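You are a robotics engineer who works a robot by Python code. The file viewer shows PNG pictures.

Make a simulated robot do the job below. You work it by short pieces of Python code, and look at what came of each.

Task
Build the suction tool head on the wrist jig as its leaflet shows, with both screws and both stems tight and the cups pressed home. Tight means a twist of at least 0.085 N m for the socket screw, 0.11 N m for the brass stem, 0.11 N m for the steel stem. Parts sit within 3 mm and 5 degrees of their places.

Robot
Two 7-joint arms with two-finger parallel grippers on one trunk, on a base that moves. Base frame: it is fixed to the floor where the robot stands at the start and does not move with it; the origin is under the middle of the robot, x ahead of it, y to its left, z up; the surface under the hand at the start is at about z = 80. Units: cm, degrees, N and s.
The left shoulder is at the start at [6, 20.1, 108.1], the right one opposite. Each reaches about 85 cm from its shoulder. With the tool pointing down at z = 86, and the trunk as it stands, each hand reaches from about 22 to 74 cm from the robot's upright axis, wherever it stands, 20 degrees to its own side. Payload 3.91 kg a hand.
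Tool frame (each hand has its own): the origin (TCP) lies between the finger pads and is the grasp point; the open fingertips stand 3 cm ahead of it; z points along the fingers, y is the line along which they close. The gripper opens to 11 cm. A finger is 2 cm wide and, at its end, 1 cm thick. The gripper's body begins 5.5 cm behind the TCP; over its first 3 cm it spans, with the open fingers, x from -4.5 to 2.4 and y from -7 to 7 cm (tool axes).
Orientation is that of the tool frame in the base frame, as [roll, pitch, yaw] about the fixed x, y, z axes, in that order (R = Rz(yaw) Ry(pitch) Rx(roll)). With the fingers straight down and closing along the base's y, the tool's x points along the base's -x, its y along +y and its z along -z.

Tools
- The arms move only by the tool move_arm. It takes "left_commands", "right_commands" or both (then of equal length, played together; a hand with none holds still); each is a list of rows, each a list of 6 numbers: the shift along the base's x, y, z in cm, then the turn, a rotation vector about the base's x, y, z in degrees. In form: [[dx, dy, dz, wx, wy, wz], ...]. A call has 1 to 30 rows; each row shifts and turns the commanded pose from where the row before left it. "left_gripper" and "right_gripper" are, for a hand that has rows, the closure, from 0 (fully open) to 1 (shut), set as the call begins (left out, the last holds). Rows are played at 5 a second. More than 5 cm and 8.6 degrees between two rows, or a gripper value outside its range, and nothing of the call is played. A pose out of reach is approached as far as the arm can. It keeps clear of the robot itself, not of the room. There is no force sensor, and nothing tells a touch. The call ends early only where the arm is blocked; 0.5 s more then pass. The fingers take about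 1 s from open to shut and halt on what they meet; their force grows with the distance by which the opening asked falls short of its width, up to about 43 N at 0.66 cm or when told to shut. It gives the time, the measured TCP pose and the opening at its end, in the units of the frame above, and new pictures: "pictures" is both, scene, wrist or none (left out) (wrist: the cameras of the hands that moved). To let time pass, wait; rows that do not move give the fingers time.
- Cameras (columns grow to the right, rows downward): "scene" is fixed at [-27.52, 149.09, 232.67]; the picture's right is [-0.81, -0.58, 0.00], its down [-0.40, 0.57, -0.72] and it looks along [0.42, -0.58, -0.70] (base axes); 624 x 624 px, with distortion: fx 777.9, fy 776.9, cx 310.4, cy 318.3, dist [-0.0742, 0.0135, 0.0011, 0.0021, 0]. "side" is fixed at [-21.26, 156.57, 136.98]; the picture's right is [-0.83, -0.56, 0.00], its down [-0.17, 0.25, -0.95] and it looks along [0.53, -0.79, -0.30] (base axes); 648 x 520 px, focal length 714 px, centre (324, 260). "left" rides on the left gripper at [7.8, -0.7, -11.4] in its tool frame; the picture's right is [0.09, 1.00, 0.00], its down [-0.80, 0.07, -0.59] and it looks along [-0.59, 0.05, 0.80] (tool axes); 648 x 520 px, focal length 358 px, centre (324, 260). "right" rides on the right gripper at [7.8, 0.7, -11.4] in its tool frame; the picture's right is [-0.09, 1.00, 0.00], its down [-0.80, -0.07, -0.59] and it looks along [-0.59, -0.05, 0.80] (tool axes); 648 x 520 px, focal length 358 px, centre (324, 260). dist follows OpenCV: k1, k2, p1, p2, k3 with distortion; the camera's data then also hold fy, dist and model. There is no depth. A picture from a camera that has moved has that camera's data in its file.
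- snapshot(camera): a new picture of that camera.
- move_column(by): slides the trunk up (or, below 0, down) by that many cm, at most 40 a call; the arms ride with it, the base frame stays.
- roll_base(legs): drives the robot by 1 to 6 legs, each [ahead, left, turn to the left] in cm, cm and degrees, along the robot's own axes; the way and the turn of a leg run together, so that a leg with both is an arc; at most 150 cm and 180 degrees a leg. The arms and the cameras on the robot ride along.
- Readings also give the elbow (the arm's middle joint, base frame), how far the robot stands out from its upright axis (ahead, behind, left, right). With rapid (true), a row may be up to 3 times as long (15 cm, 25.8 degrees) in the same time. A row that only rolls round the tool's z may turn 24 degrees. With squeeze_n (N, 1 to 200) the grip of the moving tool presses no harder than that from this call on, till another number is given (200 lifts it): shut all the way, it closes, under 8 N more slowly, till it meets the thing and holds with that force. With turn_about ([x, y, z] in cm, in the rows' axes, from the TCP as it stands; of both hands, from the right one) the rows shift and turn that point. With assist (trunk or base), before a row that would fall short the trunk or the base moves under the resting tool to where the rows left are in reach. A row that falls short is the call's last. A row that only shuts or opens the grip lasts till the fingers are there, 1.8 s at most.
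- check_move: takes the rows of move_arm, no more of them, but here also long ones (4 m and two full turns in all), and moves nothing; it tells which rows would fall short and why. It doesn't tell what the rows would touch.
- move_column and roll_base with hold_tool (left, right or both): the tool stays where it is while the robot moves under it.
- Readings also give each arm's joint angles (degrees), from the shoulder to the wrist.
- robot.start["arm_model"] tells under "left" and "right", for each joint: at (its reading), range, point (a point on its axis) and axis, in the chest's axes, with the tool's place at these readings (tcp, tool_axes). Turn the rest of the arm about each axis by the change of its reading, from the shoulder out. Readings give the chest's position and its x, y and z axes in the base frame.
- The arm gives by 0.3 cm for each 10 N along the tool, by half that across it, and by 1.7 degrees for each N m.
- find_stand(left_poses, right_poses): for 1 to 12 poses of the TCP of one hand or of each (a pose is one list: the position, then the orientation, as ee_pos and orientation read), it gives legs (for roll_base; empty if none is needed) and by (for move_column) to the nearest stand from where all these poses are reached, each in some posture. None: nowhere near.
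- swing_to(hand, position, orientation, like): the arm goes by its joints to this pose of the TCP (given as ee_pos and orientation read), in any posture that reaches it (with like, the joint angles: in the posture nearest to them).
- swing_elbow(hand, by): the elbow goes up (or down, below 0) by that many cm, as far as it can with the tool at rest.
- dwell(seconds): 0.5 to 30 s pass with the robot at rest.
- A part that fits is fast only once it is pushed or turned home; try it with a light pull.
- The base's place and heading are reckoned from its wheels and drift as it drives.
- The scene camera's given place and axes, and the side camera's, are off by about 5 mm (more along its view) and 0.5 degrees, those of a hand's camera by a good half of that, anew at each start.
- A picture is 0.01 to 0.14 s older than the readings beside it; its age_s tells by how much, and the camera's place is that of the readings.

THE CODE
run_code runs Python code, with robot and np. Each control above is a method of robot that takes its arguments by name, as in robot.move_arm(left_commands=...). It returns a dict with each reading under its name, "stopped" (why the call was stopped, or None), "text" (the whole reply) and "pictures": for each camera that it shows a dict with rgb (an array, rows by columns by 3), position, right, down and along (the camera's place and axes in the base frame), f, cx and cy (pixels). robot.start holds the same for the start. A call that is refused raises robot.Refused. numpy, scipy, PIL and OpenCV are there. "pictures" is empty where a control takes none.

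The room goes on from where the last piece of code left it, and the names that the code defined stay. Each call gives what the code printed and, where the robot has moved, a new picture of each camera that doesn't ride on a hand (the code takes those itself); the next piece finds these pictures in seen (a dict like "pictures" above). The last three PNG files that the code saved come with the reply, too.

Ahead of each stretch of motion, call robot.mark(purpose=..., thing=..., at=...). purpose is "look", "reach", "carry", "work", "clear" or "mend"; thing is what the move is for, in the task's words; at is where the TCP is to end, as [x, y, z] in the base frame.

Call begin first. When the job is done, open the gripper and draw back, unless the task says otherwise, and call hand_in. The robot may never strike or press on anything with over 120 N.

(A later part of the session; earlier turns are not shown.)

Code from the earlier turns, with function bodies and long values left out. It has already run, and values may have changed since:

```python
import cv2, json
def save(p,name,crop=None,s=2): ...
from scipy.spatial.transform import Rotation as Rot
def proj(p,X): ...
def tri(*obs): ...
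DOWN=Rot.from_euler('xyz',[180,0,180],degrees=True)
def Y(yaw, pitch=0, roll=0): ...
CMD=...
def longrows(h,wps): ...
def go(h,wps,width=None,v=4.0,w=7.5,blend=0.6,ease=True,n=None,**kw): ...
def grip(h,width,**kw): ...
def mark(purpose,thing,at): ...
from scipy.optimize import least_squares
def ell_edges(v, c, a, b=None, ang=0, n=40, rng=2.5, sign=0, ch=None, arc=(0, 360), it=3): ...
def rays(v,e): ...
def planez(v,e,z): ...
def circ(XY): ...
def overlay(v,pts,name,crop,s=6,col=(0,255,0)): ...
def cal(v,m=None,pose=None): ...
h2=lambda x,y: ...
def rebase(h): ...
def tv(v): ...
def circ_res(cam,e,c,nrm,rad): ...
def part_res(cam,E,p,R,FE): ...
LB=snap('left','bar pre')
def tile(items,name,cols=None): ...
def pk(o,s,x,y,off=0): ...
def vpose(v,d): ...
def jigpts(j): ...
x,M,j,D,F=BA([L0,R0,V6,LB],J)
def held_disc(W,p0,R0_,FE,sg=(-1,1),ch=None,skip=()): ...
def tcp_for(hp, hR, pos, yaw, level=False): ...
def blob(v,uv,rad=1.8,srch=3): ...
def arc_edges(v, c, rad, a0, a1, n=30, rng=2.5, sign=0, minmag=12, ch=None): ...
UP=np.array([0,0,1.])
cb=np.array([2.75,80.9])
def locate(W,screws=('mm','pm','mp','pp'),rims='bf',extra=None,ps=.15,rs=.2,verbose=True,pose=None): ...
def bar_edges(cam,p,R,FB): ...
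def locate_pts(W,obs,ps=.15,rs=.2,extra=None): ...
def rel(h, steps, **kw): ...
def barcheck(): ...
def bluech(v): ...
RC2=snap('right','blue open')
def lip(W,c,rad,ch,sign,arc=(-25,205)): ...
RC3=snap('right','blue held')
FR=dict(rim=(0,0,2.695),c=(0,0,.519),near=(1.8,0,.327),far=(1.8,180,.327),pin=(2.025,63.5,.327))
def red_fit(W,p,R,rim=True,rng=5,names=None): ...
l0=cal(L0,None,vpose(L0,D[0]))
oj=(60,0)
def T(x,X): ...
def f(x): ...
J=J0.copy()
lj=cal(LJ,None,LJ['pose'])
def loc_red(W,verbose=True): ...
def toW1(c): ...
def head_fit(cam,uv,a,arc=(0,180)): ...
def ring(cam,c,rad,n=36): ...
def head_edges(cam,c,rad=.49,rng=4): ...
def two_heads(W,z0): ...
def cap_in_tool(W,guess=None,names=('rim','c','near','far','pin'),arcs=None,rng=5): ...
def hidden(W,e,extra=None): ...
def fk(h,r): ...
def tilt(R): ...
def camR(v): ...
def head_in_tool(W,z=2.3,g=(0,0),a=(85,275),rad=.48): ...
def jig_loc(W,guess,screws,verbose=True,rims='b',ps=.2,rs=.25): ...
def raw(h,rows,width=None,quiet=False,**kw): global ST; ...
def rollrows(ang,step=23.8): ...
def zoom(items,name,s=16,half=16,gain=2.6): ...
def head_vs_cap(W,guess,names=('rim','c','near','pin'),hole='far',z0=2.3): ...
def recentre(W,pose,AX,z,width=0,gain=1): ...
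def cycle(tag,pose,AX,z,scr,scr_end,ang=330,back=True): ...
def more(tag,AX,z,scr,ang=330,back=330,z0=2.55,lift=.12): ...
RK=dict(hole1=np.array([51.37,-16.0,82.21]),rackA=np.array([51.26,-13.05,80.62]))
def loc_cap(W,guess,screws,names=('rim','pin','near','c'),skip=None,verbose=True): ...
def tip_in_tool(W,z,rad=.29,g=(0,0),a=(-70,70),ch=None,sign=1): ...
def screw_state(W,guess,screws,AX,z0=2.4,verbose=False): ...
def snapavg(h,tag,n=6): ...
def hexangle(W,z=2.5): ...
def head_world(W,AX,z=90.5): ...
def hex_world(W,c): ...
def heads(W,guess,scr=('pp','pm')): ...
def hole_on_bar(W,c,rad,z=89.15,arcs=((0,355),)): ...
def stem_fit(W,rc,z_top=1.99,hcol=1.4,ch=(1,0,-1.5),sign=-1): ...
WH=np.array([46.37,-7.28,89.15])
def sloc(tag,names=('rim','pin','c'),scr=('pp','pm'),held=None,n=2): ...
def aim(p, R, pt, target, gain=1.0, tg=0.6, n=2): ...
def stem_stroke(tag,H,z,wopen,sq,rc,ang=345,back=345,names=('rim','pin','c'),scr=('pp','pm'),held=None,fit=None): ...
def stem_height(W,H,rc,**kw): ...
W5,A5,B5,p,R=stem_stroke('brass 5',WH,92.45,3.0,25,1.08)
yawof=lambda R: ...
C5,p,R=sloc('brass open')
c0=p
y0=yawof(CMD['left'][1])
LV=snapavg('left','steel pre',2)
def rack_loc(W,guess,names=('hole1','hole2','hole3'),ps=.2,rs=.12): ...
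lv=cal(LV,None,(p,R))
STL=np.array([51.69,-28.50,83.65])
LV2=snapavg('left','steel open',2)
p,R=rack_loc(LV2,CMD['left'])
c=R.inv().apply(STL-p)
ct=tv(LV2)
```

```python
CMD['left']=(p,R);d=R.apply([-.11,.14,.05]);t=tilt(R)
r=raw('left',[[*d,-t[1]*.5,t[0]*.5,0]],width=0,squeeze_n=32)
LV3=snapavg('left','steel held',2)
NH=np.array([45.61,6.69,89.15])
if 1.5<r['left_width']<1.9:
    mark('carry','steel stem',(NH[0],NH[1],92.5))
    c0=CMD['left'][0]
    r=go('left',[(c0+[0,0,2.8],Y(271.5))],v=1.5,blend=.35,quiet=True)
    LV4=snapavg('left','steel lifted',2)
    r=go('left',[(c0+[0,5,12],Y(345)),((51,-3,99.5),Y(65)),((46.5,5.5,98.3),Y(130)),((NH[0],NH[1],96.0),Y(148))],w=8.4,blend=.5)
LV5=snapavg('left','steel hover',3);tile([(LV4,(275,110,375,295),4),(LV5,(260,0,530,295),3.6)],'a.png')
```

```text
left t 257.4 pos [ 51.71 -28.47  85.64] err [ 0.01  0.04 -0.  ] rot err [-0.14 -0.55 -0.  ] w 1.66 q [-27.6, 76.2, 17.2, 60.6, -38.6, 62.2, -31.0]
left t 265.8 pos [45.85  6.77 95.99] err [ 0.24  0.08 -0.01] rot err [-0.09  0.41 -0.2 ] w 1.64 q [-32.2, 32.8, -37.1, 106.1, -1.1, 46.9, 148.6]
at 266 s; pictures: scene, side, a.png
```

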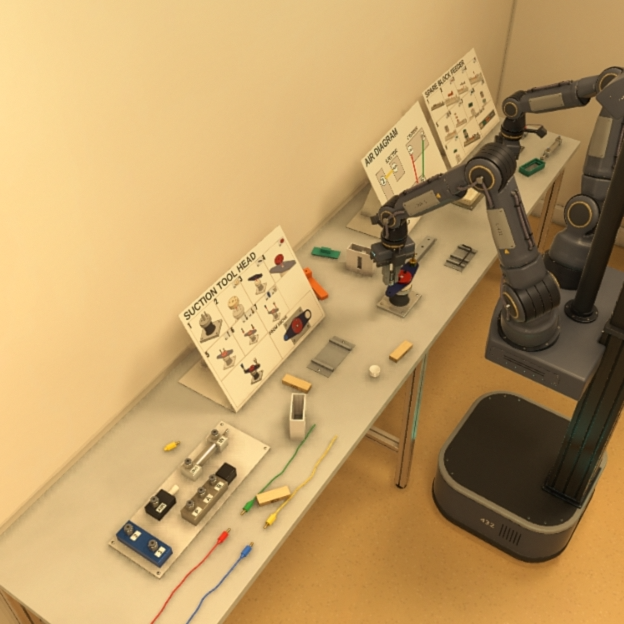

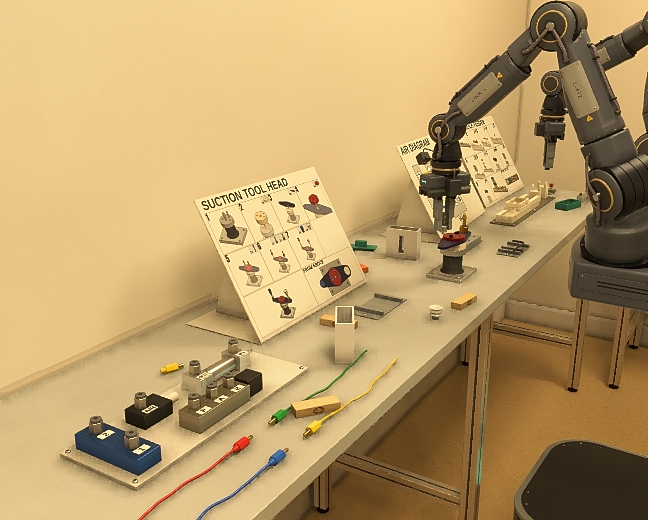

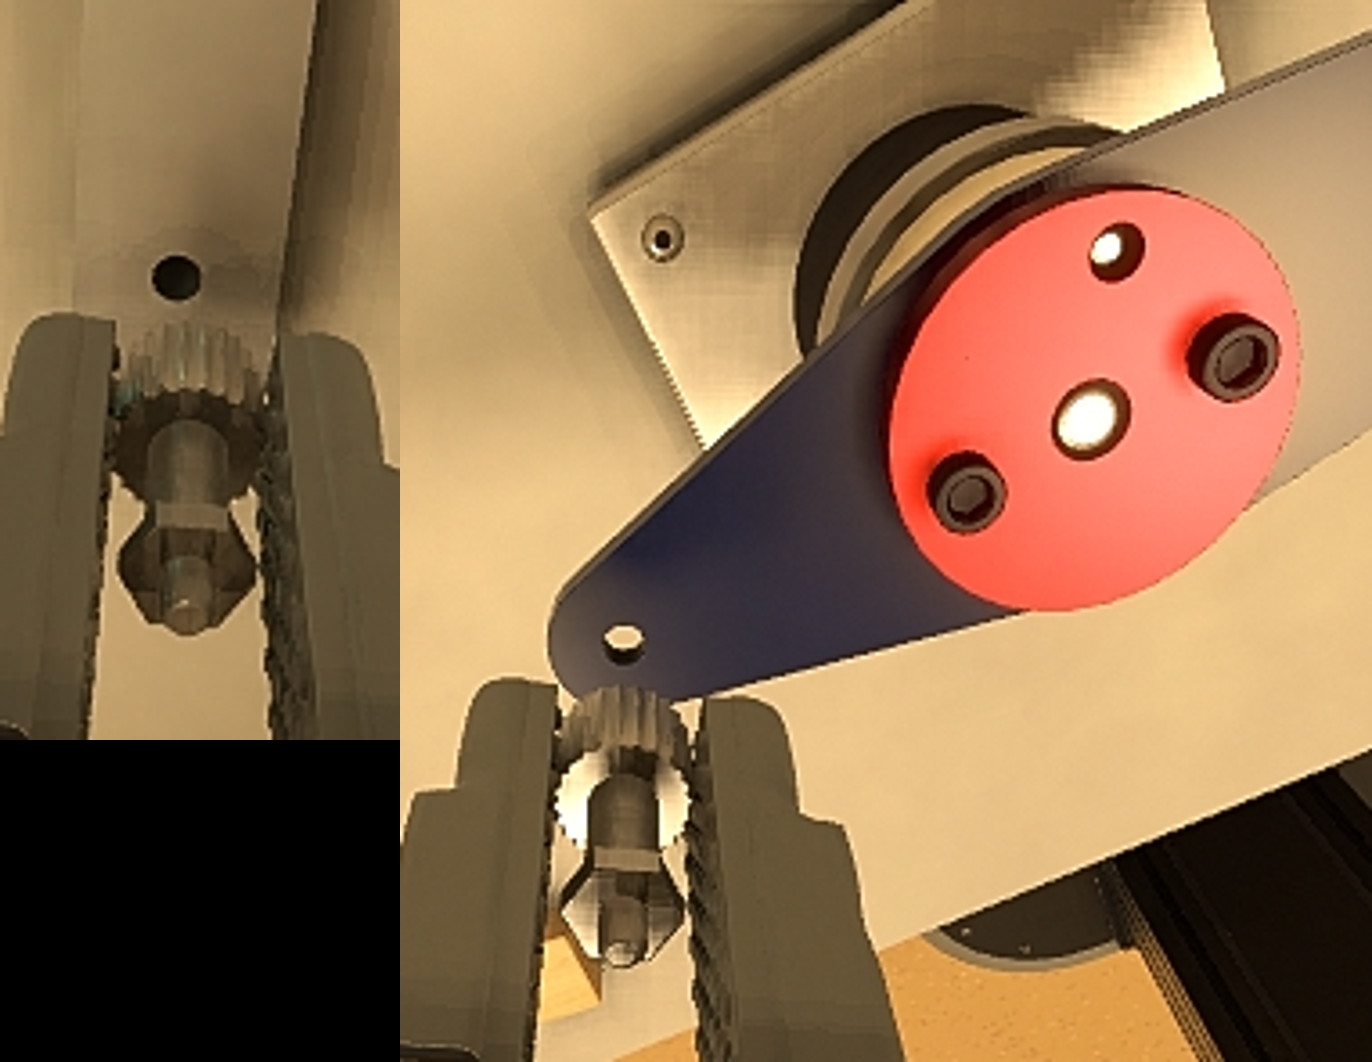

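```python
CAP=np.array([45.987,-0.468,272.45])
def loc_cap(W,guess,screws,names=('rim','pin','near','c'),skip=None,verbose=True):
    pose=locate(W,screws,rims='b',ps=.2,rs=.15,pose=guess,verbose=False);jp=jigpts(J);B={k:W['J'][k] for k in screws}
    x=np.r_[pose[0]-W['tcp'],(pose[1]*W['R'].inv()).as_rotvec(degrees=True),CAP]
    for it in range(4):
        cam=cal(W,None,vpose(W,x[:6]));cp=np.r_[x[6:8],89.85];cR=Rot.from_euler('z',x[8],degrees=True);E={}
        for n in names:
            rr,a,rad=FR[n];cc=cp+cR.apply([rr*np.cos(np.radians(a)),rr*np.sin(np.radians(a)),0])
            e=arc_edges(cam,cc,rad,0,355,n=72 if n=='rim' else 30,rng=(4,2.5,1.2,1.2)[it],sign=-1 if n=='rim' else 1,minmag=8,ch=(1,-1,0));E[n]=e[~hidden(W,e)] if len(e) else e
        eb=arc_edges(cam,np.array([J[0],J[1],cb[1]]),cb[0],-50,50,sign=1,rng=1.5)
        def f(x):
            c=cal(W,None,vpose(W,x[:6]));o=[(proj(c,jp[k])-B[k])/.25 for k in B]
            o.append(part_res(c,E,np.r_[x[6:8],89.85],Rot.from_euler('z',x[8],degrees=True),FR)/1.0)
            if len(eb):o.append(circ_res(c,eb,np.array([J[0],J[1],cb[1]]),UP,cb[0])/.8)
            o+=[x[:6]/np.array([.2]*3+[.15]*3),(x[6:]-CAP)/np.array([.015,.015,.2])];return np.concatenate(o)
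        s=least_squares(f,x,loss='soft_l1',f_scale=1);x=s.x
    W['pose']=vpose(W,x[:6]);cp=np.r_[x[6:8],89.85];cR=Rot.from_euler('z',x[8],degrees=True)
    if verbose:print('tcp',W['pose'][0].round(3).tolist(),'tilt',tilt(W['pose'][1]),'cap',x[6:].round(3).tolist(),{k:len(e) for k,e in E.items()})
    return W['pose'],cp,cR
for w in(LV3,LV4,LV5):w['rgb']=np.clip(w['avg'],0,255).astype(np.uint8)
HS=[(0,0,1.9,3.5,.95),(0,0,-1.4,2,.75)];LV5['held']=HS
(p,R),cp,cR=loc_cap(LV5,CMD['left'],('pp',),names=('rim','pin','c'))
lv=cal(LV5,None,(p,R));print('hole by pick',planez(lv,[pk((260,0),3.6,624,644,400)],89.15));hb=hole_on_bar(LV5,NH,.32);print(hb)
p3,R3=rack_loc(LV3,(LV3['tcp'],LV3['R']));p4,R4=rack_loc(LV4,(LV4['tcp'],LV4['R']));c4=cal(LV4,None,(p4,R4))
e=arc_edges(c4,np.r_[STL[:2],82.21],.33,0,350,n=30,rng=3,sign=1,minmag=5);x_=circ(planez(c4,e,82.21));cb3=R3.inv().apply(np.r_[x_[0][:2],82.21]-p3);print('steel rack hole',x_,'in LV3 tool',cb3)
ct=tv(LV5);overlay(LV5,[ring(ct,cb3-[0,0,1.44],.88),ring(ct,cb3,.88),ring(ct,cb3-[0,0,4.59],.2),ring(lv,np.r_[hb[0][:2],89.15],hb[0][2])],'a.png',(285,160,365,280),8)
print('hole in tool',R.inv().apply(np.r_[hb[0][:2],89.15]-p))
```

```text
tcp [45.896, 6.654, 96.011] tilt [-0.5  -0.24] cap [45.984, -0.475, 272.401] {'rim': 72, 'pin': 28, 'c': 28}
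hole by pick [[45.73  6.68 89.15]]
(array([45.71,  6.7 ,  0.32]), np.float64(0.21), 40)
d [0.017, -0.012, 0.004, -0.0, -0.0, -0.0] res [0. 0.]
d [-0.037, -0.008, 0.0, -0.0, 0.001, 0.001] res [-0.  0.]
steel rack hole (array([ 51.69, -28.49,   0.33]), np.float64(0.005761579670292196)) in LV3 tool [-0.   -0.06  3.43]
hole in tool [-0.15  0.01  6.86]
at 266 s; pictures: a.png
```

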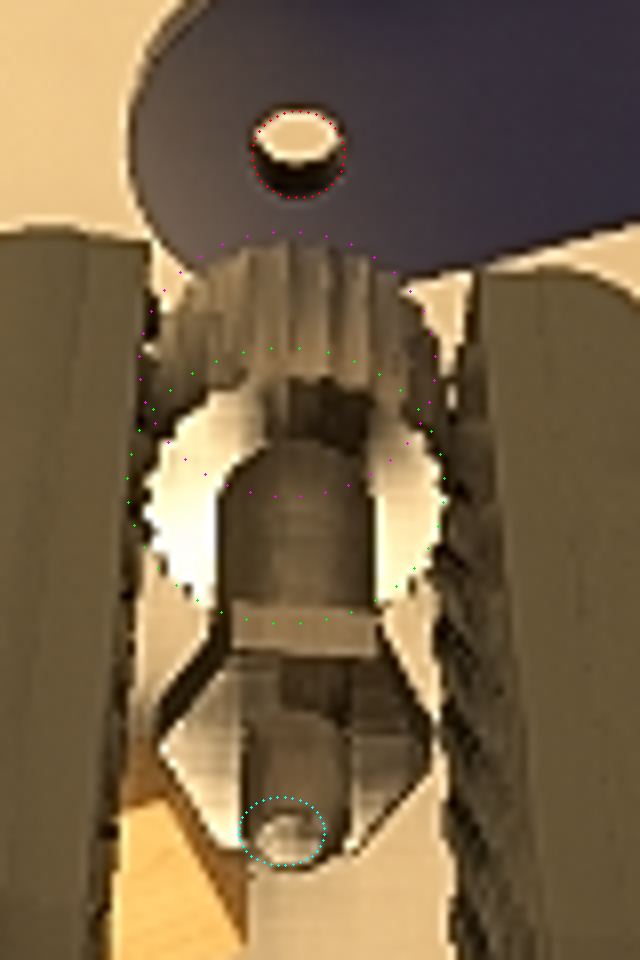

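```python
hb=hole_on_bar(LV5,NH,.32,z=89.08);NH=np.r_[hb[0][:2],89.08];print(NH)
CB=np.array([-.04,0,3.43]);CMD['left']=(p,R);t=tilt(R)
R_=Rot.from_rotvec([-t[1]*.6,t[0]*.6,0],degrees=True)*R
mark('work','steel stem',(NH[0],NH[1],92.6))
r=go('left',[(NH+[0,0,.8]-R_.apply(CB),R_)],v=1,blend=.35)
kw=dict(scr=('pp',),held=HS)
LV6,p,R=sloc('steel mouth',**kw);print('collar bottom',p+R.apply(CB),'hole',NH)
if np.linalg.norm((p+R.apply(CB)-NH)[:2])>.045:
    aim(p,R,CB,NH+[0,0,.62],.8,tg=.3)
    LV7,p,R=sloc('steel mouth2',**kw);print('collar bottom',p+R.apply(CB),'hole',NH)
```

```text
[45.68  6.71 89.08]
left t 267.2 pos [45.67  6.87 93.28] err [-0.06  0.18 -0.03] rot err [-0.09 -0.31  0.48] w 1.64 q [-30.0, 35.8, -36.1, 108.0, 0.5, 41.3, 147.6]
tcp [45.713, 6.696, 93.284] tilt [ 0.07 -0.36] cap [45.986, -0.475, 272.407] {'rim': 72, 'pin': 30, 'c': 30}
collar bottom [45.68  6.7  89.85] hole [45.68  6.71 89.08]
at 267 s; pictures: scene, side
```

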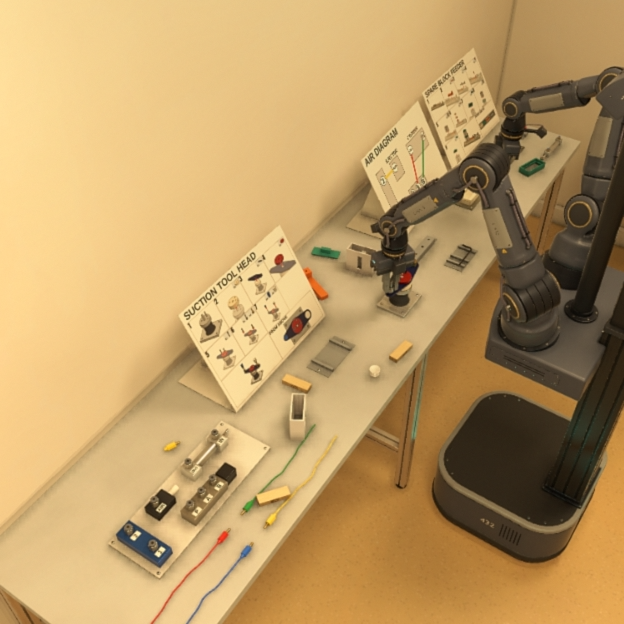

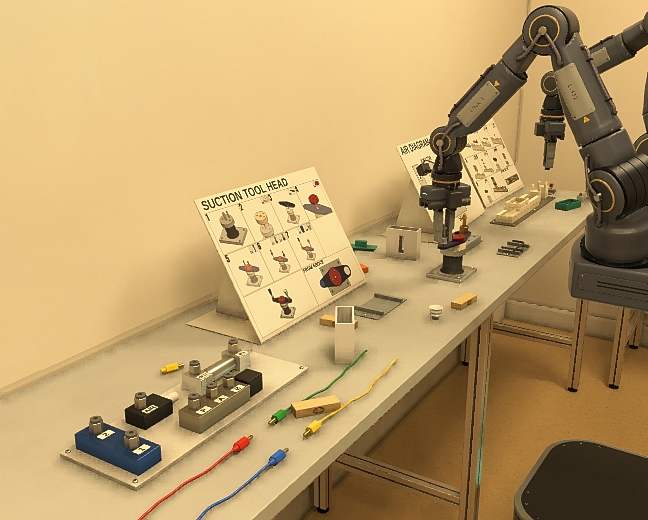

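```python
CMD['left']=(p,R);dz=NH[2]+.2-(p+R.apply(CB))[2]
r=raw('left',[[0,0,dz/2,0,0,0]]*2,quiet=True)
LV8,p,R=sloc('steel on thread',**kw);print('collar bottom',p+R.apply(CB));z8=p[2]
print(r['text'][r['text'].find('left joints allow'):][:70])
if np.linalg.norm((p+R.apply(CB)-NH)[:2])<.08:
    r=raw('left',rollrows(-345))
    LV9,p,R=sloc('steel stroke1',**kw);print('collar bottom',p+R.apply(CB));z9=p[2]
    r=raw('left',[[0,0,.4,0,0,0]],quiet=True)
    W,p,R=sloc('steel pull',**kw);print('rise',p[2]-z9)
    tile([(w,(290,175,360,290),6) for w in(LV8,LV9,W)],'a.png')
```

```text
tcp [45.76, 6.678, 93.037] tilt [ 0.21 -0.31] cap [45.985, -0.48, 272.446] {'rim': 72, 'pin': 30, 'c': 29}
collar bottom [45.74  6.68 89.61]
left joints allow a turn about the tool's z of: [360.0, -80.0]
trunk t
left t 271.3 pos [45.75  6.63 93.09] err [ 0.04 -0.07  0.38] rot err [0.43 0.14 0.08] w 1.64 q [27.7, 37.6, 40.0, 108.1, -53.5, 58.2, -153.8]
tcp [45.794, 6.688, 92.933] tilt [-0.01 -0.03] cap [45.985, -0.481, 272.435] {'rim': 72, 'pin': 30, 'c': 30}
collar bottom [45.75  6.7  89.5 ]
tcp [45.746, 6.67, 92.925] tilt [ 0.14 -0.07] cap [45.986, -0.488, 272.434] {'rim': 71, 'pin': 28, 'c': 22}
rise -0.008547383073860715
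at 272 s; pictures: scene, side, a.png
```

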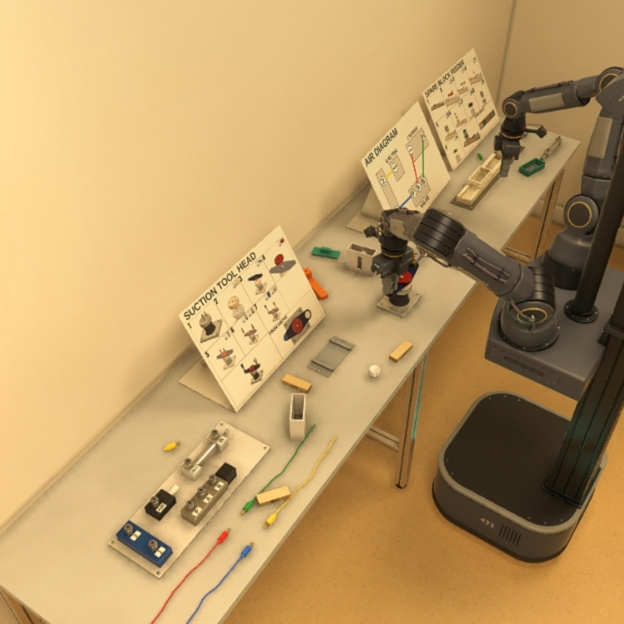

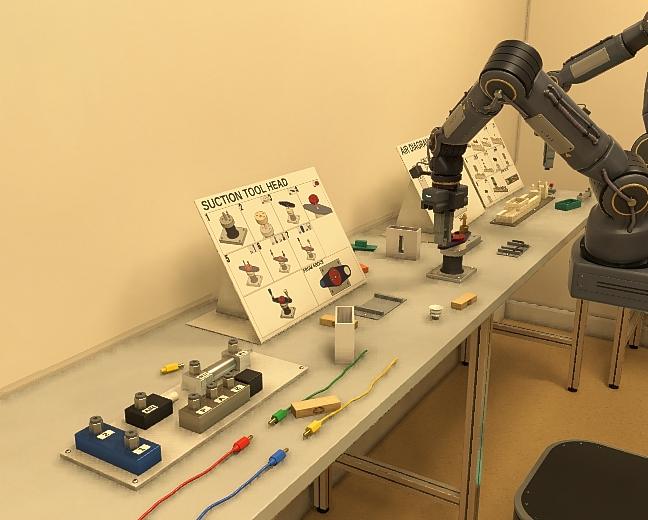

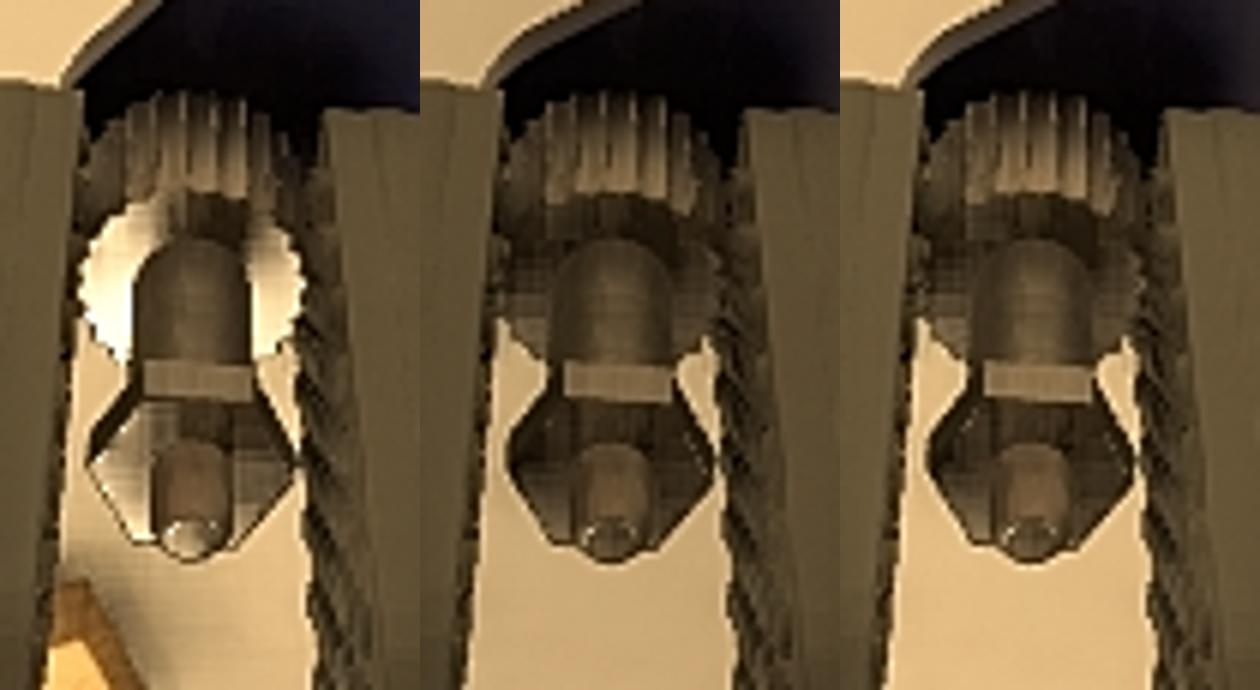

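```python
NH=np.array([45.75,6.69,89.12])
W2,A2,B2,p,R=stem_stroke('steel 2',NH,92.72,2.7,32,.88,**kw)
W3,A3,B3,p,R=stem_stroke('steel 3',NH,92.62,2.7,32,.88,**kw)
tile([(w,(290,175,360,290),5) for w in(A2,B2,A3,B3)],'a.png')
```

```text
tcp [45.693, 6.694, 93.239] tilt [-0.07 -0.2 ] cap [45.984, -0.478, 272.438] {'rim': 72, 'pin': 29, 'c': 29}
left t 281.1 pos [45.69  6.81 92.59] err [-0.06  0.12 -0.13] rot err [ 0.26  0.15 -0.14] w 1.67 q [28.6, 38.6, 41.1, 108.0, -54.7, 58.9, -153.3]
tcp [45.733, 6.705, 92.577] tilt [-0.13  0.01] cap [45.989, -0.48, 272.439] {'rim': 71, 'pin': 29, 'c': 25}
tcp [45.712, 6.615, 92.603] tilt [ 0.21 -0.07] cap [45.983, -0.476, 272.414] {'rim': 70, 'pin': 29, 'c': 29}
left t 290.1 pos [45.69  6.72 92.58] err [-0.06  0.03 -0.04] rot err [ 0.22  0.46 -0.32] w 1.67 q [29.3, 38.9, 42.0, 107.9, -55.0, 59.4, -153.4]
tcp [45.771, 6.708, 92.505] tilt [-0.33  0.09] cap [45.989, -0.481, 272.374] {'rim': 72, 'pin': 26, 'c': 28}
at 290 s; pictures: scene, side, a.png
```

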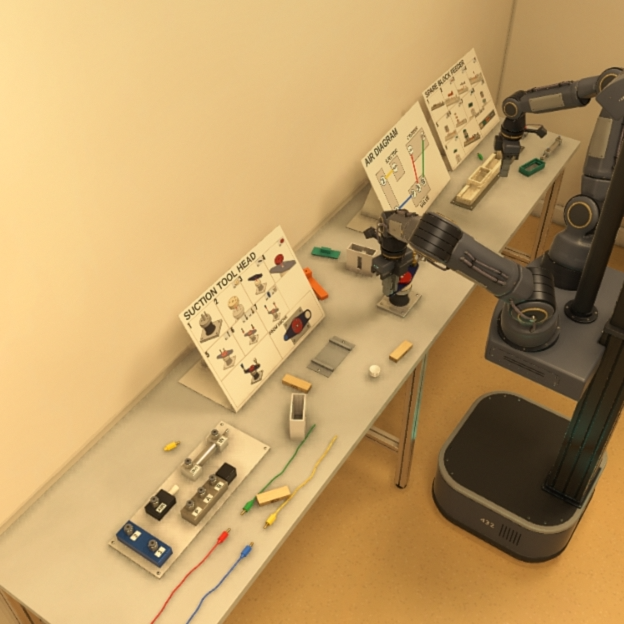

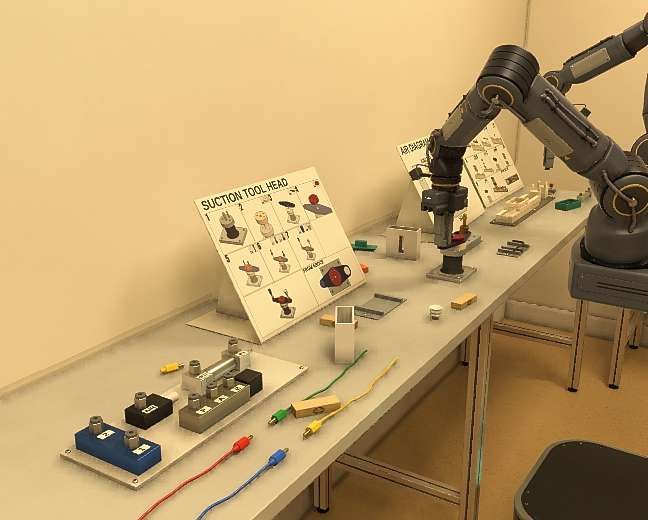

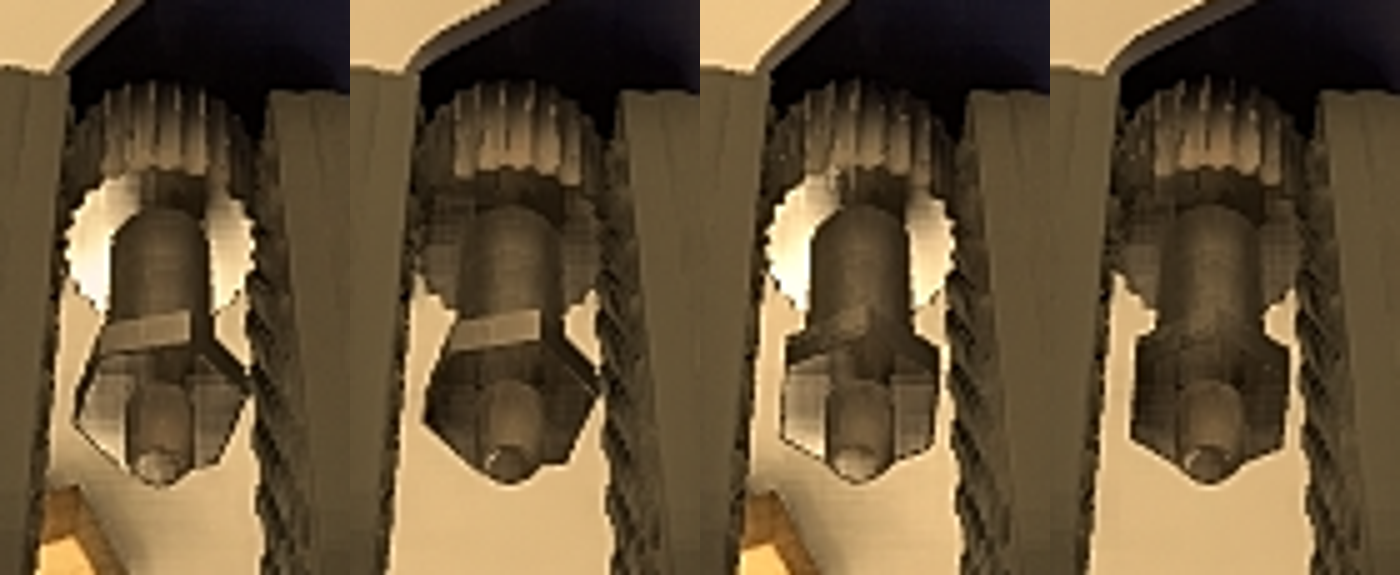

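```python
W4,A4,B4,p,R=stem_stroke('steel 4',NH,92.55,2.7,32,.88,ang=330,**kw)
tile([(w,(290,175,360,290),6) for w in(W4,A4,B4)],'a.png')
```

```text
tcp [45.775, 6.669, 92.67] tilt [-0.2  -0.29] cap [45.988, -0.477, 272.425] {'rim': 72, 'pin': 29, 'c': 30}
left t 299.8 pos [45.77  6.7  92.52] err [ 0.02  0.01 -0.03] rot err [0.28 0.08 0.03] w 1.69 q [26.9, 37.8, 38.7, 108.0, -53.3, 57.8, -139.2]
tcp [45.762, 6.709, 92.513] tilt [-0.09 -0.01] cap [45.991, -0.488, 272.342] {'rim': 72, 'pin': 30, 'c': 26}
at 300 s; pictures: scene, side, a.png
```

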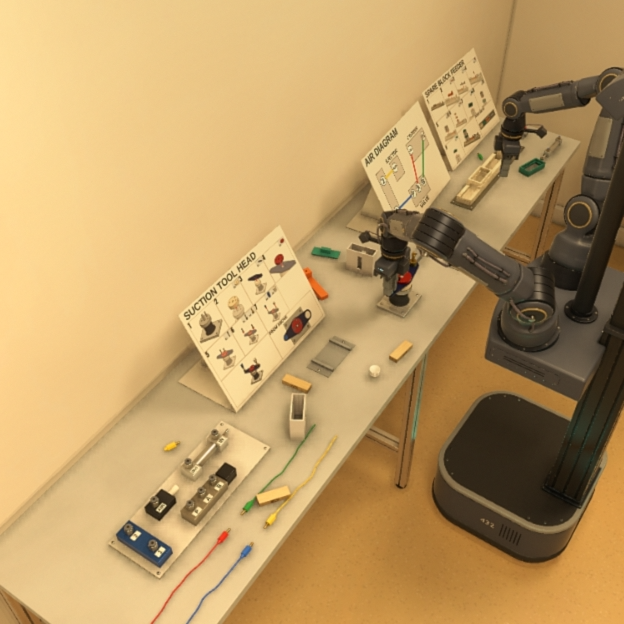

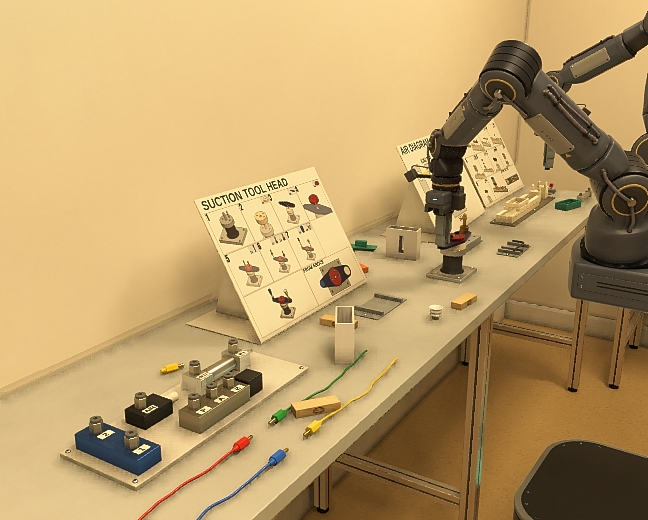

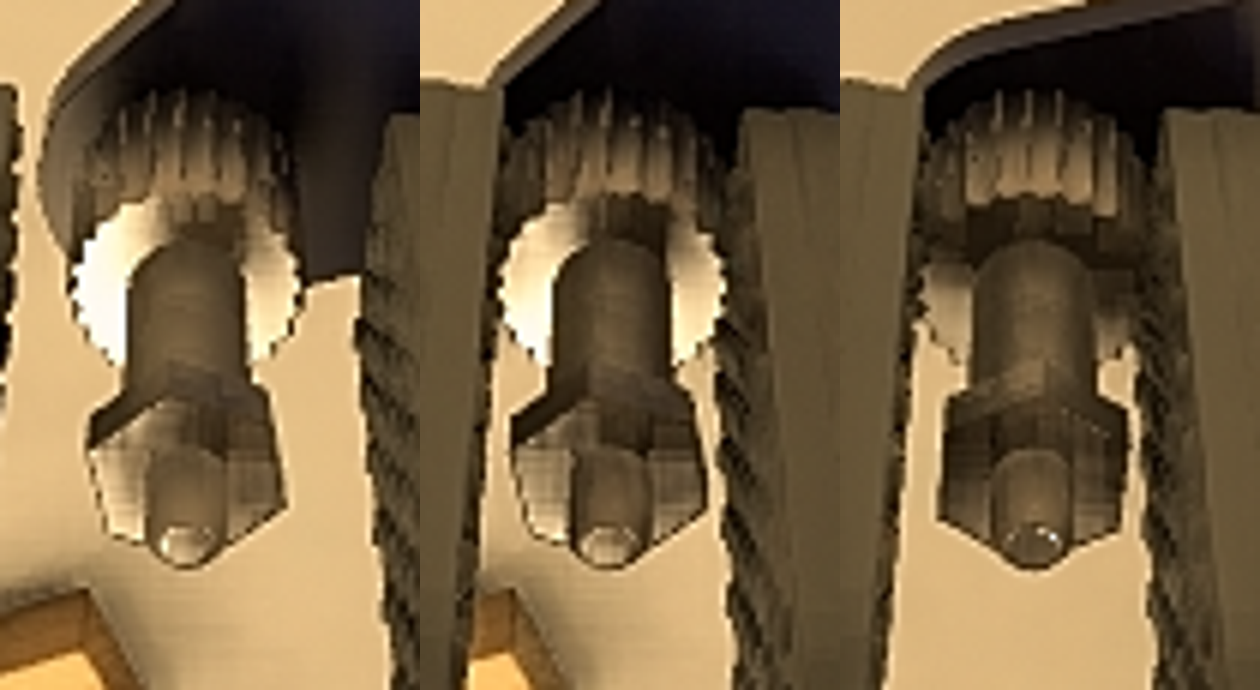

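```python
l01=toW1(l0);lb1=toW1(cal(LB,None,vpose(LB,D[3])))
X,e=tri((l01,*h2(1003,97)),(lj,*pk(oj,2.4,1022,724)),(lb1,*pk((100,0),2.5,47,337)));print('white top',X,e)
WC=X.copy()
mark('clear','steel stem',(NH[0],NH[1]+1,98.5))
grip('left',5.2,quiet=True)
CMD['left']=(p,CMD['left'][1]);c0=p;y0=yawof(CMD['left'][1])
w=[(c0+[0,0,5.3],Y(y0+10)),((39,23,97),Y(y0+42)),((WC[0],WC[1],90.5),Y(225))]
ck=robot.check_move(left_commands=longrows('left',w+[((WC[0],WC[1],84),Y(225))]))['text'];print(ck)
if ck.startswith('every'):
    r=go('left',w[:1],v=2.5,blend=.3,quiet=True)
    LW0=snapavg('left','stems done',2)
    mark('reach','white cup',(WC[0],WC[1],84))
    r=go('left',w[1:],blend=.5)
    LW=snapavg('left','white pre',2);tile([(LW0,(260,0,648,260),2.2),(LW,(260,100,390,260),4)],'a.png')
```

```text
white top [37.01 28.06 82.26] [0.09 0.04 0.06]
every row is in reach
left t 304.7 pos [36.76 28.14 90.46] err [-0.25  0.08 -0.04] rot err [ 0.07  0.21 -0.  ] w 5.17 q [56.1, 23.1, 27.7, 112.2, -41.7, 44.2, -136.2]
at 305 s; pictures: scene, side, a.png
```

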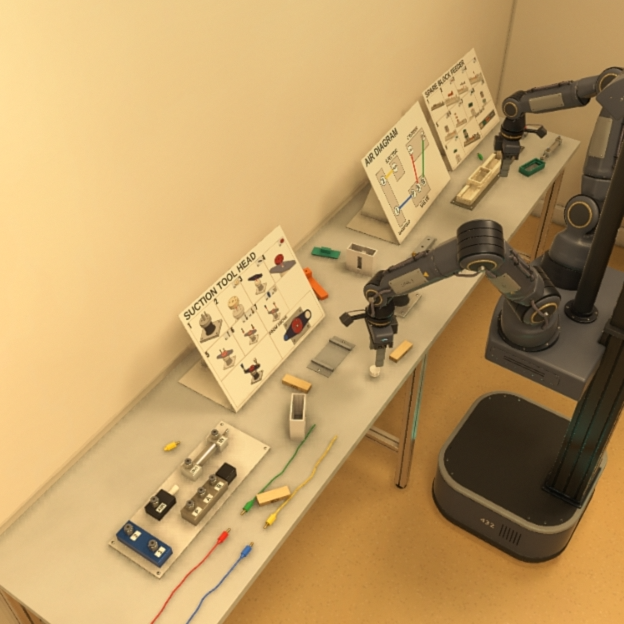

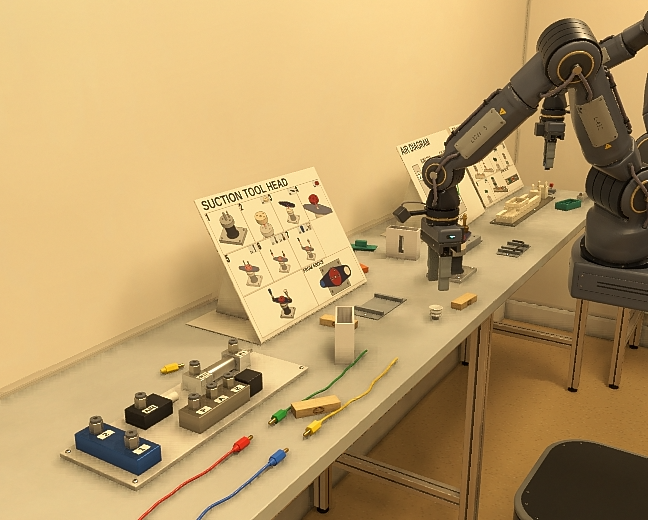

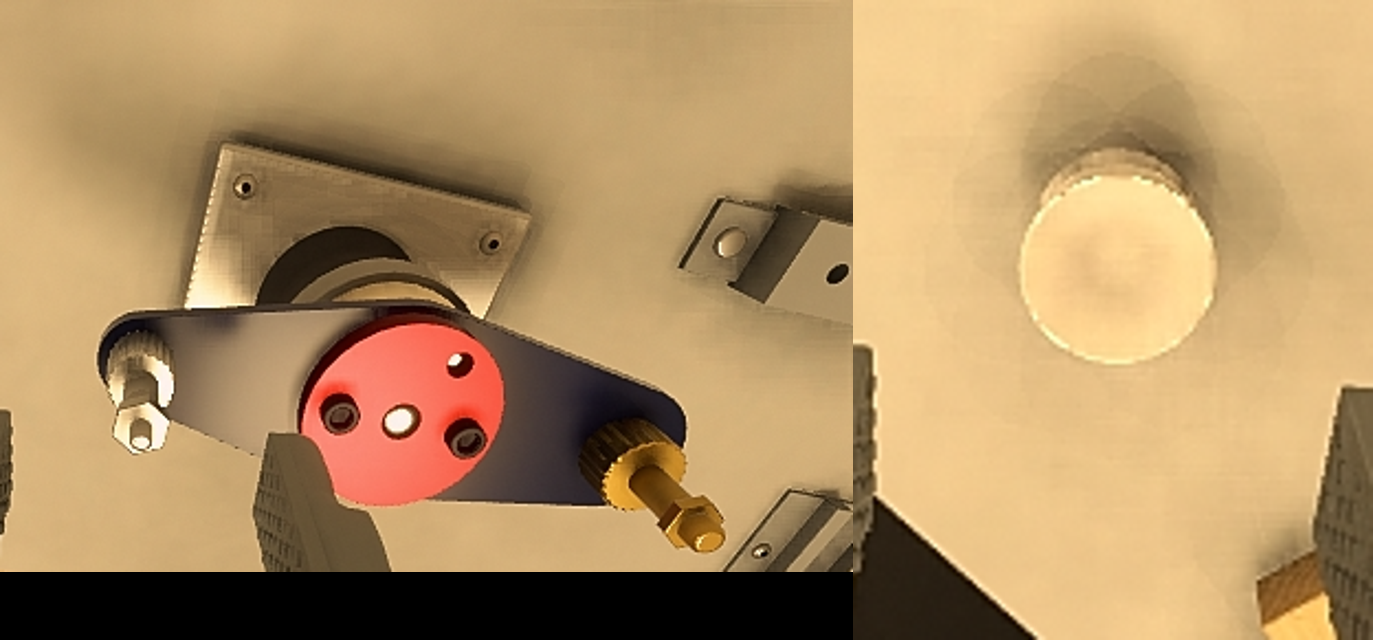

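```python
LW0['rgb']=np.clip(LW0['avg'],0,255).astype(np.uint8);LW0['held']=[]
(p,R),cp,cR=loc_cap(LW0,(LW0['tcp'],LW0['R']),('pp','pm'),names=('rim','pin','c'));lw=cal(LW0,None,(p,R))
def on_axis(cam,uv,ax):
    d=rays(cam,[uv])[0];t=((ax[:2]-cam['position'][:2])@d[:2])/(d[:2]@d[:2]);X=cam['position']+t*d;return X,np.linalg.norm(X[:2]-ax[:2]).round(3)
print('steel tip',on_axis(lw,pk((260,0),2.2,140,442),NH),'brass tip',on_axis(lw,pk((260,0),2.2,707,539),WH))
rebase('right')
w=[((40,-30,104),Y(30)),((44,0,102),Y(30)),((NH[0],NH[1],101),Y(30))]
ck=robot.check_move(right_commands=longrows('right',w+[((NH[0],NH[1],96),Y(30))]))['text'];print(ck)
if ck.startswith('every'):
    mark('carry','blue cup',(NH[0],NH[1],96.7))
    r=go('right',w)
    RB=snapavg('right','blue hover',3);save(RB,'a.png',(130,20,430,295),4)
```

```text
tcp [45.672, 6.764, 97.667] tilt [-0.11  0.21] cap [45.99, -0.476, 272.436] {'rim': 54, 'pin': 30, 'c': 23}
steel tip (array([45.74,  6.72, 93.83]), np.float64(0.033)) brass tip (array([46.28, -7.24, 93.62]), np.float64(0.102))
every row is in reach
right t 309.2 pos [ 45.86   6.41 100.92] err [ 0.11 -0.28 -0.08] rot err [-0.12 -0.19  0.3 ] w 1.81 q [-41.7, 64.1, 13.7, 57.9, -26.1, 76.3, 29.1]
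at 309 s; pictures: scene, side, a.png
```

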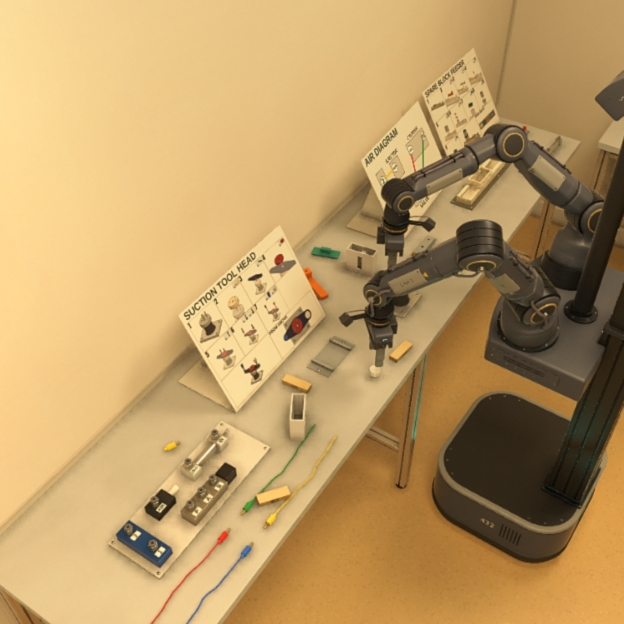

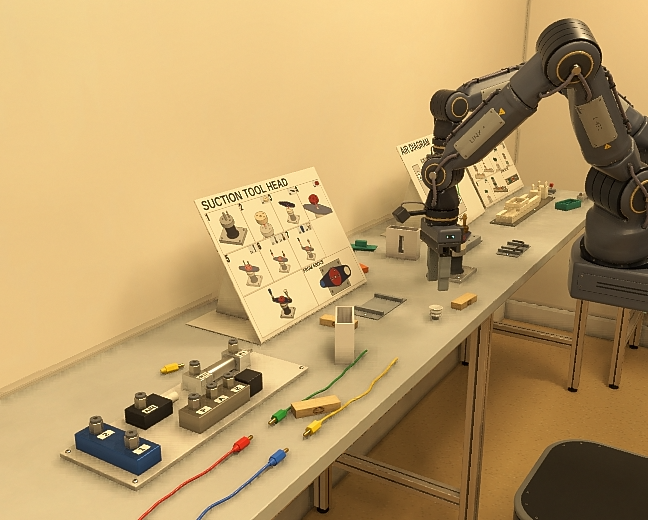

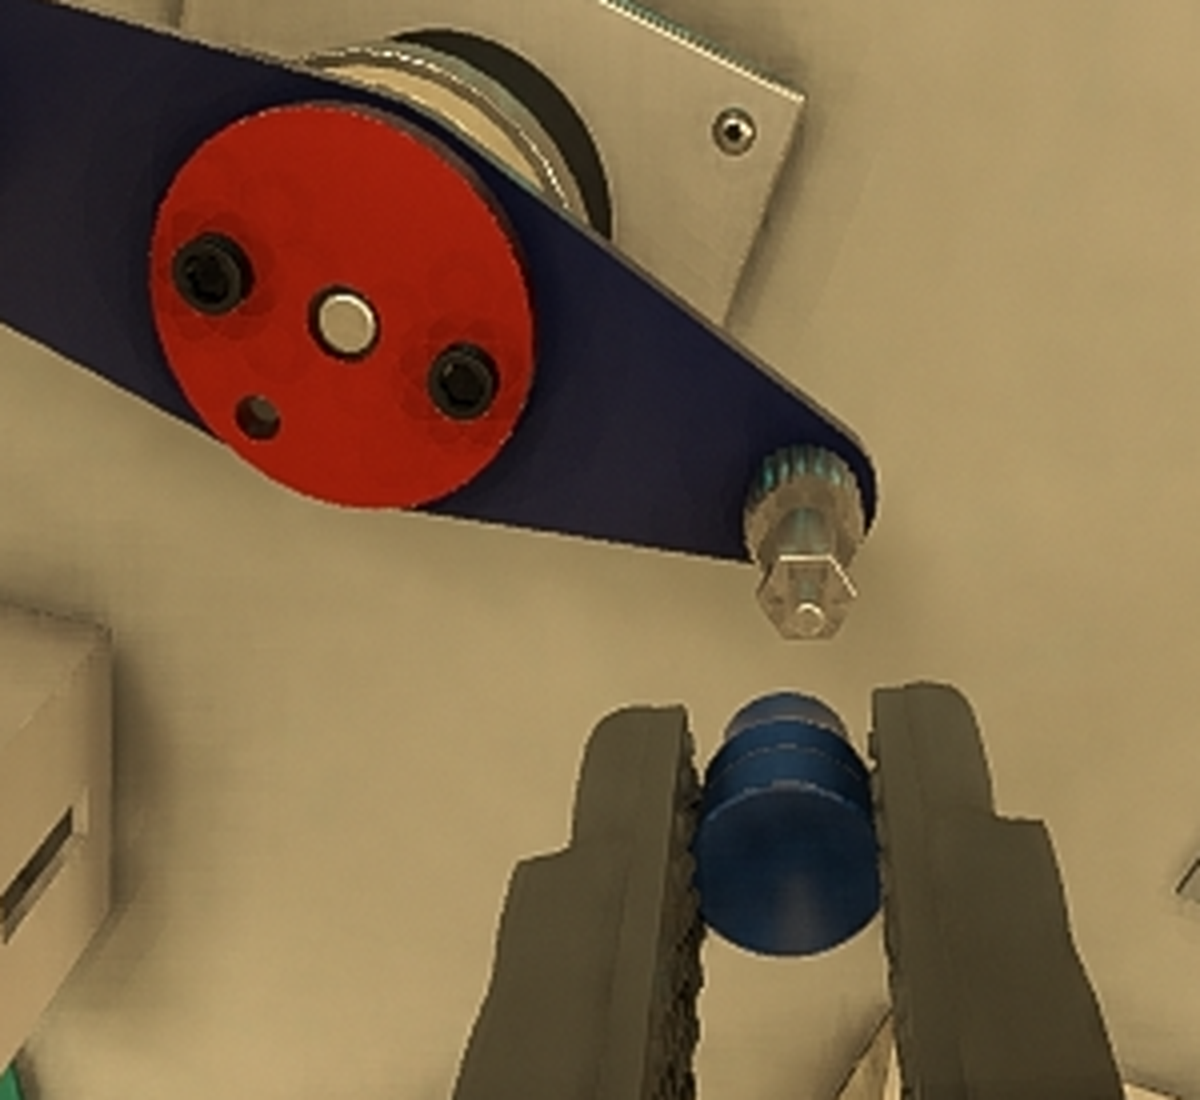

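```python
RB['rgb']=np.clip(RB['avg'],0,255).astype(np.uint8);RB['held']=[(0,0,.9,3.9,1.1)]
(p,R),cp,cR=loc_cap(RB,(RB['tcp'],RB['R']),('mp',),names=('rim','pin','c'));rb=cal(RB,None,(p,R));o=(130,20)
TIPS,e=tri((rb,*pk(o,4,809,617)),(lw,*pk((260,0),2.2,140,442)));print('steel tip',TIPS,e,'hex top',*tri((rb,*pk(o,4,808,598)),(lw,*pk((260,0),2.2,140,429))))
print('collar foot',[planez(rb,[pk(o,4,806,446)],z)[0] for z in(89.1,)])
def cupfit(W,zb,zl,rn=.72,rl=1.03,ch=(-1,0,1),sg=-1,a=(-75,75),al=(130,230)):
    ct=tv(W);c=np.array([-.1,0]);c2=c.copy()
    for it in range(3):
        e=arc_edges(ct,np.r_[c,zb],rn,*a,n=30,rng=4 if it==0 else 1.5,sign=sg,minmag=3,ch=ch)
        s=least_squares(lambda x:circ_res(ct,e,np.r_[x[:2],zb],UP,x[2]),[*c,rn],loss='soft_l1',f_scale=.2);c=s.x[:2];rn=s.x[2]
        e2=arc_edges(ct,np.r_[c2,zl],rl,*al,n=30,rng=4 if it==0 else 1.5,sign=sg,minmag=3,ch=ch)
        s2=least_squares(lambda x:circ_res(ct,e2,np.r_[x[:2],zl],UP,x[2]),[*c2,rl],loss='soft_l1',f_scale=.2);c2=s2.x[:2];rl=s2.x[2]
    print(W['tag'],'zb',zb,'neck',s.x.round(3),np.std(s.fun).round(2),'zl',zl,'lip',s2.x.round(3),np.std(s2.fun).round(2));return s.x,s2.x
for w in(RC2,RC3,RB):cupfit(w,3.8,1.1,a=(-60,60),al=(100,260) if w is RC2 else (125,235))
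cupfit(RB,3.6,.9,a=(-60,60));print('tip in tool',R.inv().apply(TIPS-p))
save(RC2,'a.png',None,1.5)
```

```text
tcp [45.864, 6.473, 100.868] tilt [ 0.21 -0.16] cap [45.987, -0.473, 272.424] {'rim': 72, 'pin': 30, 'c': 30}
steel tip [45.69  6.72 93.74] [0.01 0.01] hex top [45.69  6.72 93.09] [0.01 0.01]
collar foot [array([44.94,  6.39, 89.1 ])]
blue open zb 3.8 neck [-0.22 -0.1   0.74] 0.05 zl 1.1 lip [-0.14 -0.08  1.03] 0.11
blue held zb 3.8 neck [-0.16 -0.01  0.75] 0.11 zl 1.1 lip [-0.1   0.    1.01] 0.15
blue hover zb 3.8 neck [-0.15 -0.    0.74] 0.08 zl 1.1 lip [-0.1  0.   1. ] 0.14
blue hover zb 3.6 neck [-0.04  0.01  0.73] 0.08 zl 0.9 lip [0.04 0.01 1.  ] 0.14
tip in tool [0.04 0.33 7.13]
at 309 s; pictures: a.png
```

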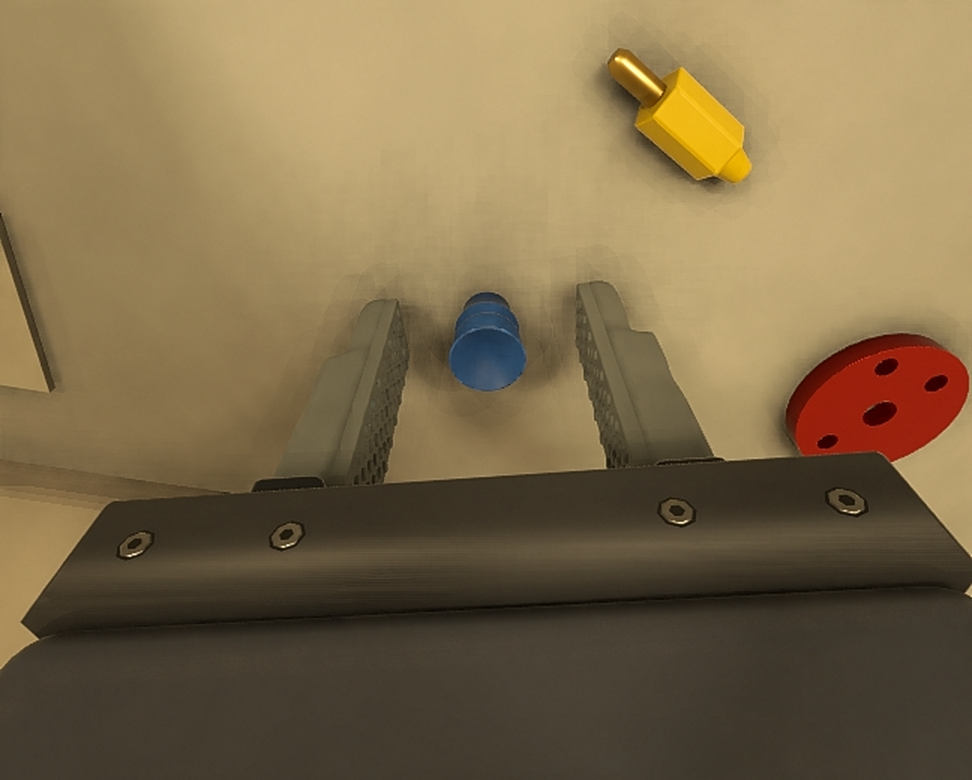

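```python
for W in(RC2,RC3):
    cam=cal(W);x=np.r_[planez(cam,[pk((0,0),1.5,879,413)],80.75)[0],149.4]
    for it in range(4):
        cR=Rot.from_euler('z',x[3],degrees=True);E={}
        for n in FR:
            rr,a,rad=FR[n];cc=x[:3]+cR.apply([rr*np.cos(np.radians(a)),rr*np.sin(np.radians(a)),0])
            e=arc_edges(cam,cc,rad,0,355,n=72 if n=='rim' else 30,rng=(3,2,1.2,1.2)[it],sign=-1 if n=='rim' else 1,minmag=8,ch=(1,-1,0));E[n]=e[(e[:,1]<298)&(e[:,0]<644)]
        s=least_squares(lambda x:part_res(cam,E,x[:3],Rot.from_euler('z',x[3],degrees=True),FR),x,loss='soft_l1',f_scale=.3);x=s.x
    e=arc_edges(cam,x[:3]-[0,0,.75],2.695,-60,60,n=30,rng=3,sign=1,minmag=8,ch=(0,1,0))
    s2=least_squares(lambda z:circ_res(cam,e,np.r_[x[:2],z],UP,2.695),[80.0],loss='soft_l1',f_scale=.3)
    print(W['tag'],x.round(3),np.std(s.fun).round(2),'table',s2.x,'tcp above table',W['tcp'][2]-s2.x)
```

```text
blue open [ 71.3   86.82  80.72 149.43] 0.25 table [79.95] tcp above table [3.88]
blue held [ 71.4   86.74  80.74 149.55] 0.24 table [79.98] tcp above table [3.82]
at 309 s; pictures: none, as the robot has not moved
```

```python
NB=np.array([-.155,0,3.82]);CMD['right']=(p,R);t=tilt(R);R_=Rot.from_rotvec([-t[1]*.5,t[0]*.5,0],degrees=True)*R
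mark('work','blue cup',(45.6,6.7,96.9))
r=go('right',[(TIPS+[0,0,.45]-R_.apply(NB),R_)],v=1,blend=.35)
def cloc(h,tag,scr,held,names=('rim','pin','c')):
    W=snapavg(h,tag,2);W['rgb']=np.clip(W['avg'],0,255).astype(np.uint8);W['held']=held
    (p,R),cp,cR=loc_cap(W,CMD[h],scr,names=names);return W,p,R
def aimh(h,p,R,pt,target,gain=.85,tg=0,n=2,**kw):
    t=tilt(R);w=np.array([-t[1],t[0],0])*tg;R2=Rot.from_rotvec(w,degrees=True)*R
    d=np.array(target)-R2.apply(pt)-p;d[:2]*=gain;CMD[h]=(p,R)
    return raw(h,[list(np.r_[d,w]/n)]*n,quiet=True,**kw)
RB2,p,R=cloc('right','blue mouth',('mp',),RB['held']);print('neck',p+R.apply(NB),'tip',TIPS)
if np.linalg.norm((p+R.apply(NB)-TIPS)[:2])>.05:
    aimh('right',p,R,NB,TIPS+[0,0,.2]);RB2,p,R=cloc('right','blue mouth2',('mp',),RB['held']);print('neck',p+R.apply(NB),'tip',TIPS)
save(RB2,'a.png',(280,140,375,265),6)
```

```text
right t 310.4 pos [45.51  6.85 97.92] err [-0.04  0.2  -0.09] rot err [-0.09  0.   -0.02] w 1.81 q [-41.6, 65.9, 13.1, 60.1, -26.5, 72.5, 30.1]
tcp [45.558, 6.794, 98.048] tilt [ 0.19 -0.27] cap [45.99, -0.473, 272.424] {'rim': 72, 'pin': 30, 'c': 30}
neck [45.7   6.85 94.23] tip [45.69  6.72 93.74]
tcp [45.505, 6.654, 97.769] tilt [ 0.14 -0.19] cap [45.99, -0.475, 272.41] {'rim': 72, 'pin': 30, 'c': 30}
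neck [45.65  6.72 93.95] tip [45.69  6.72 93.74]
at 311 s; pictures: scene, side, a.png
```

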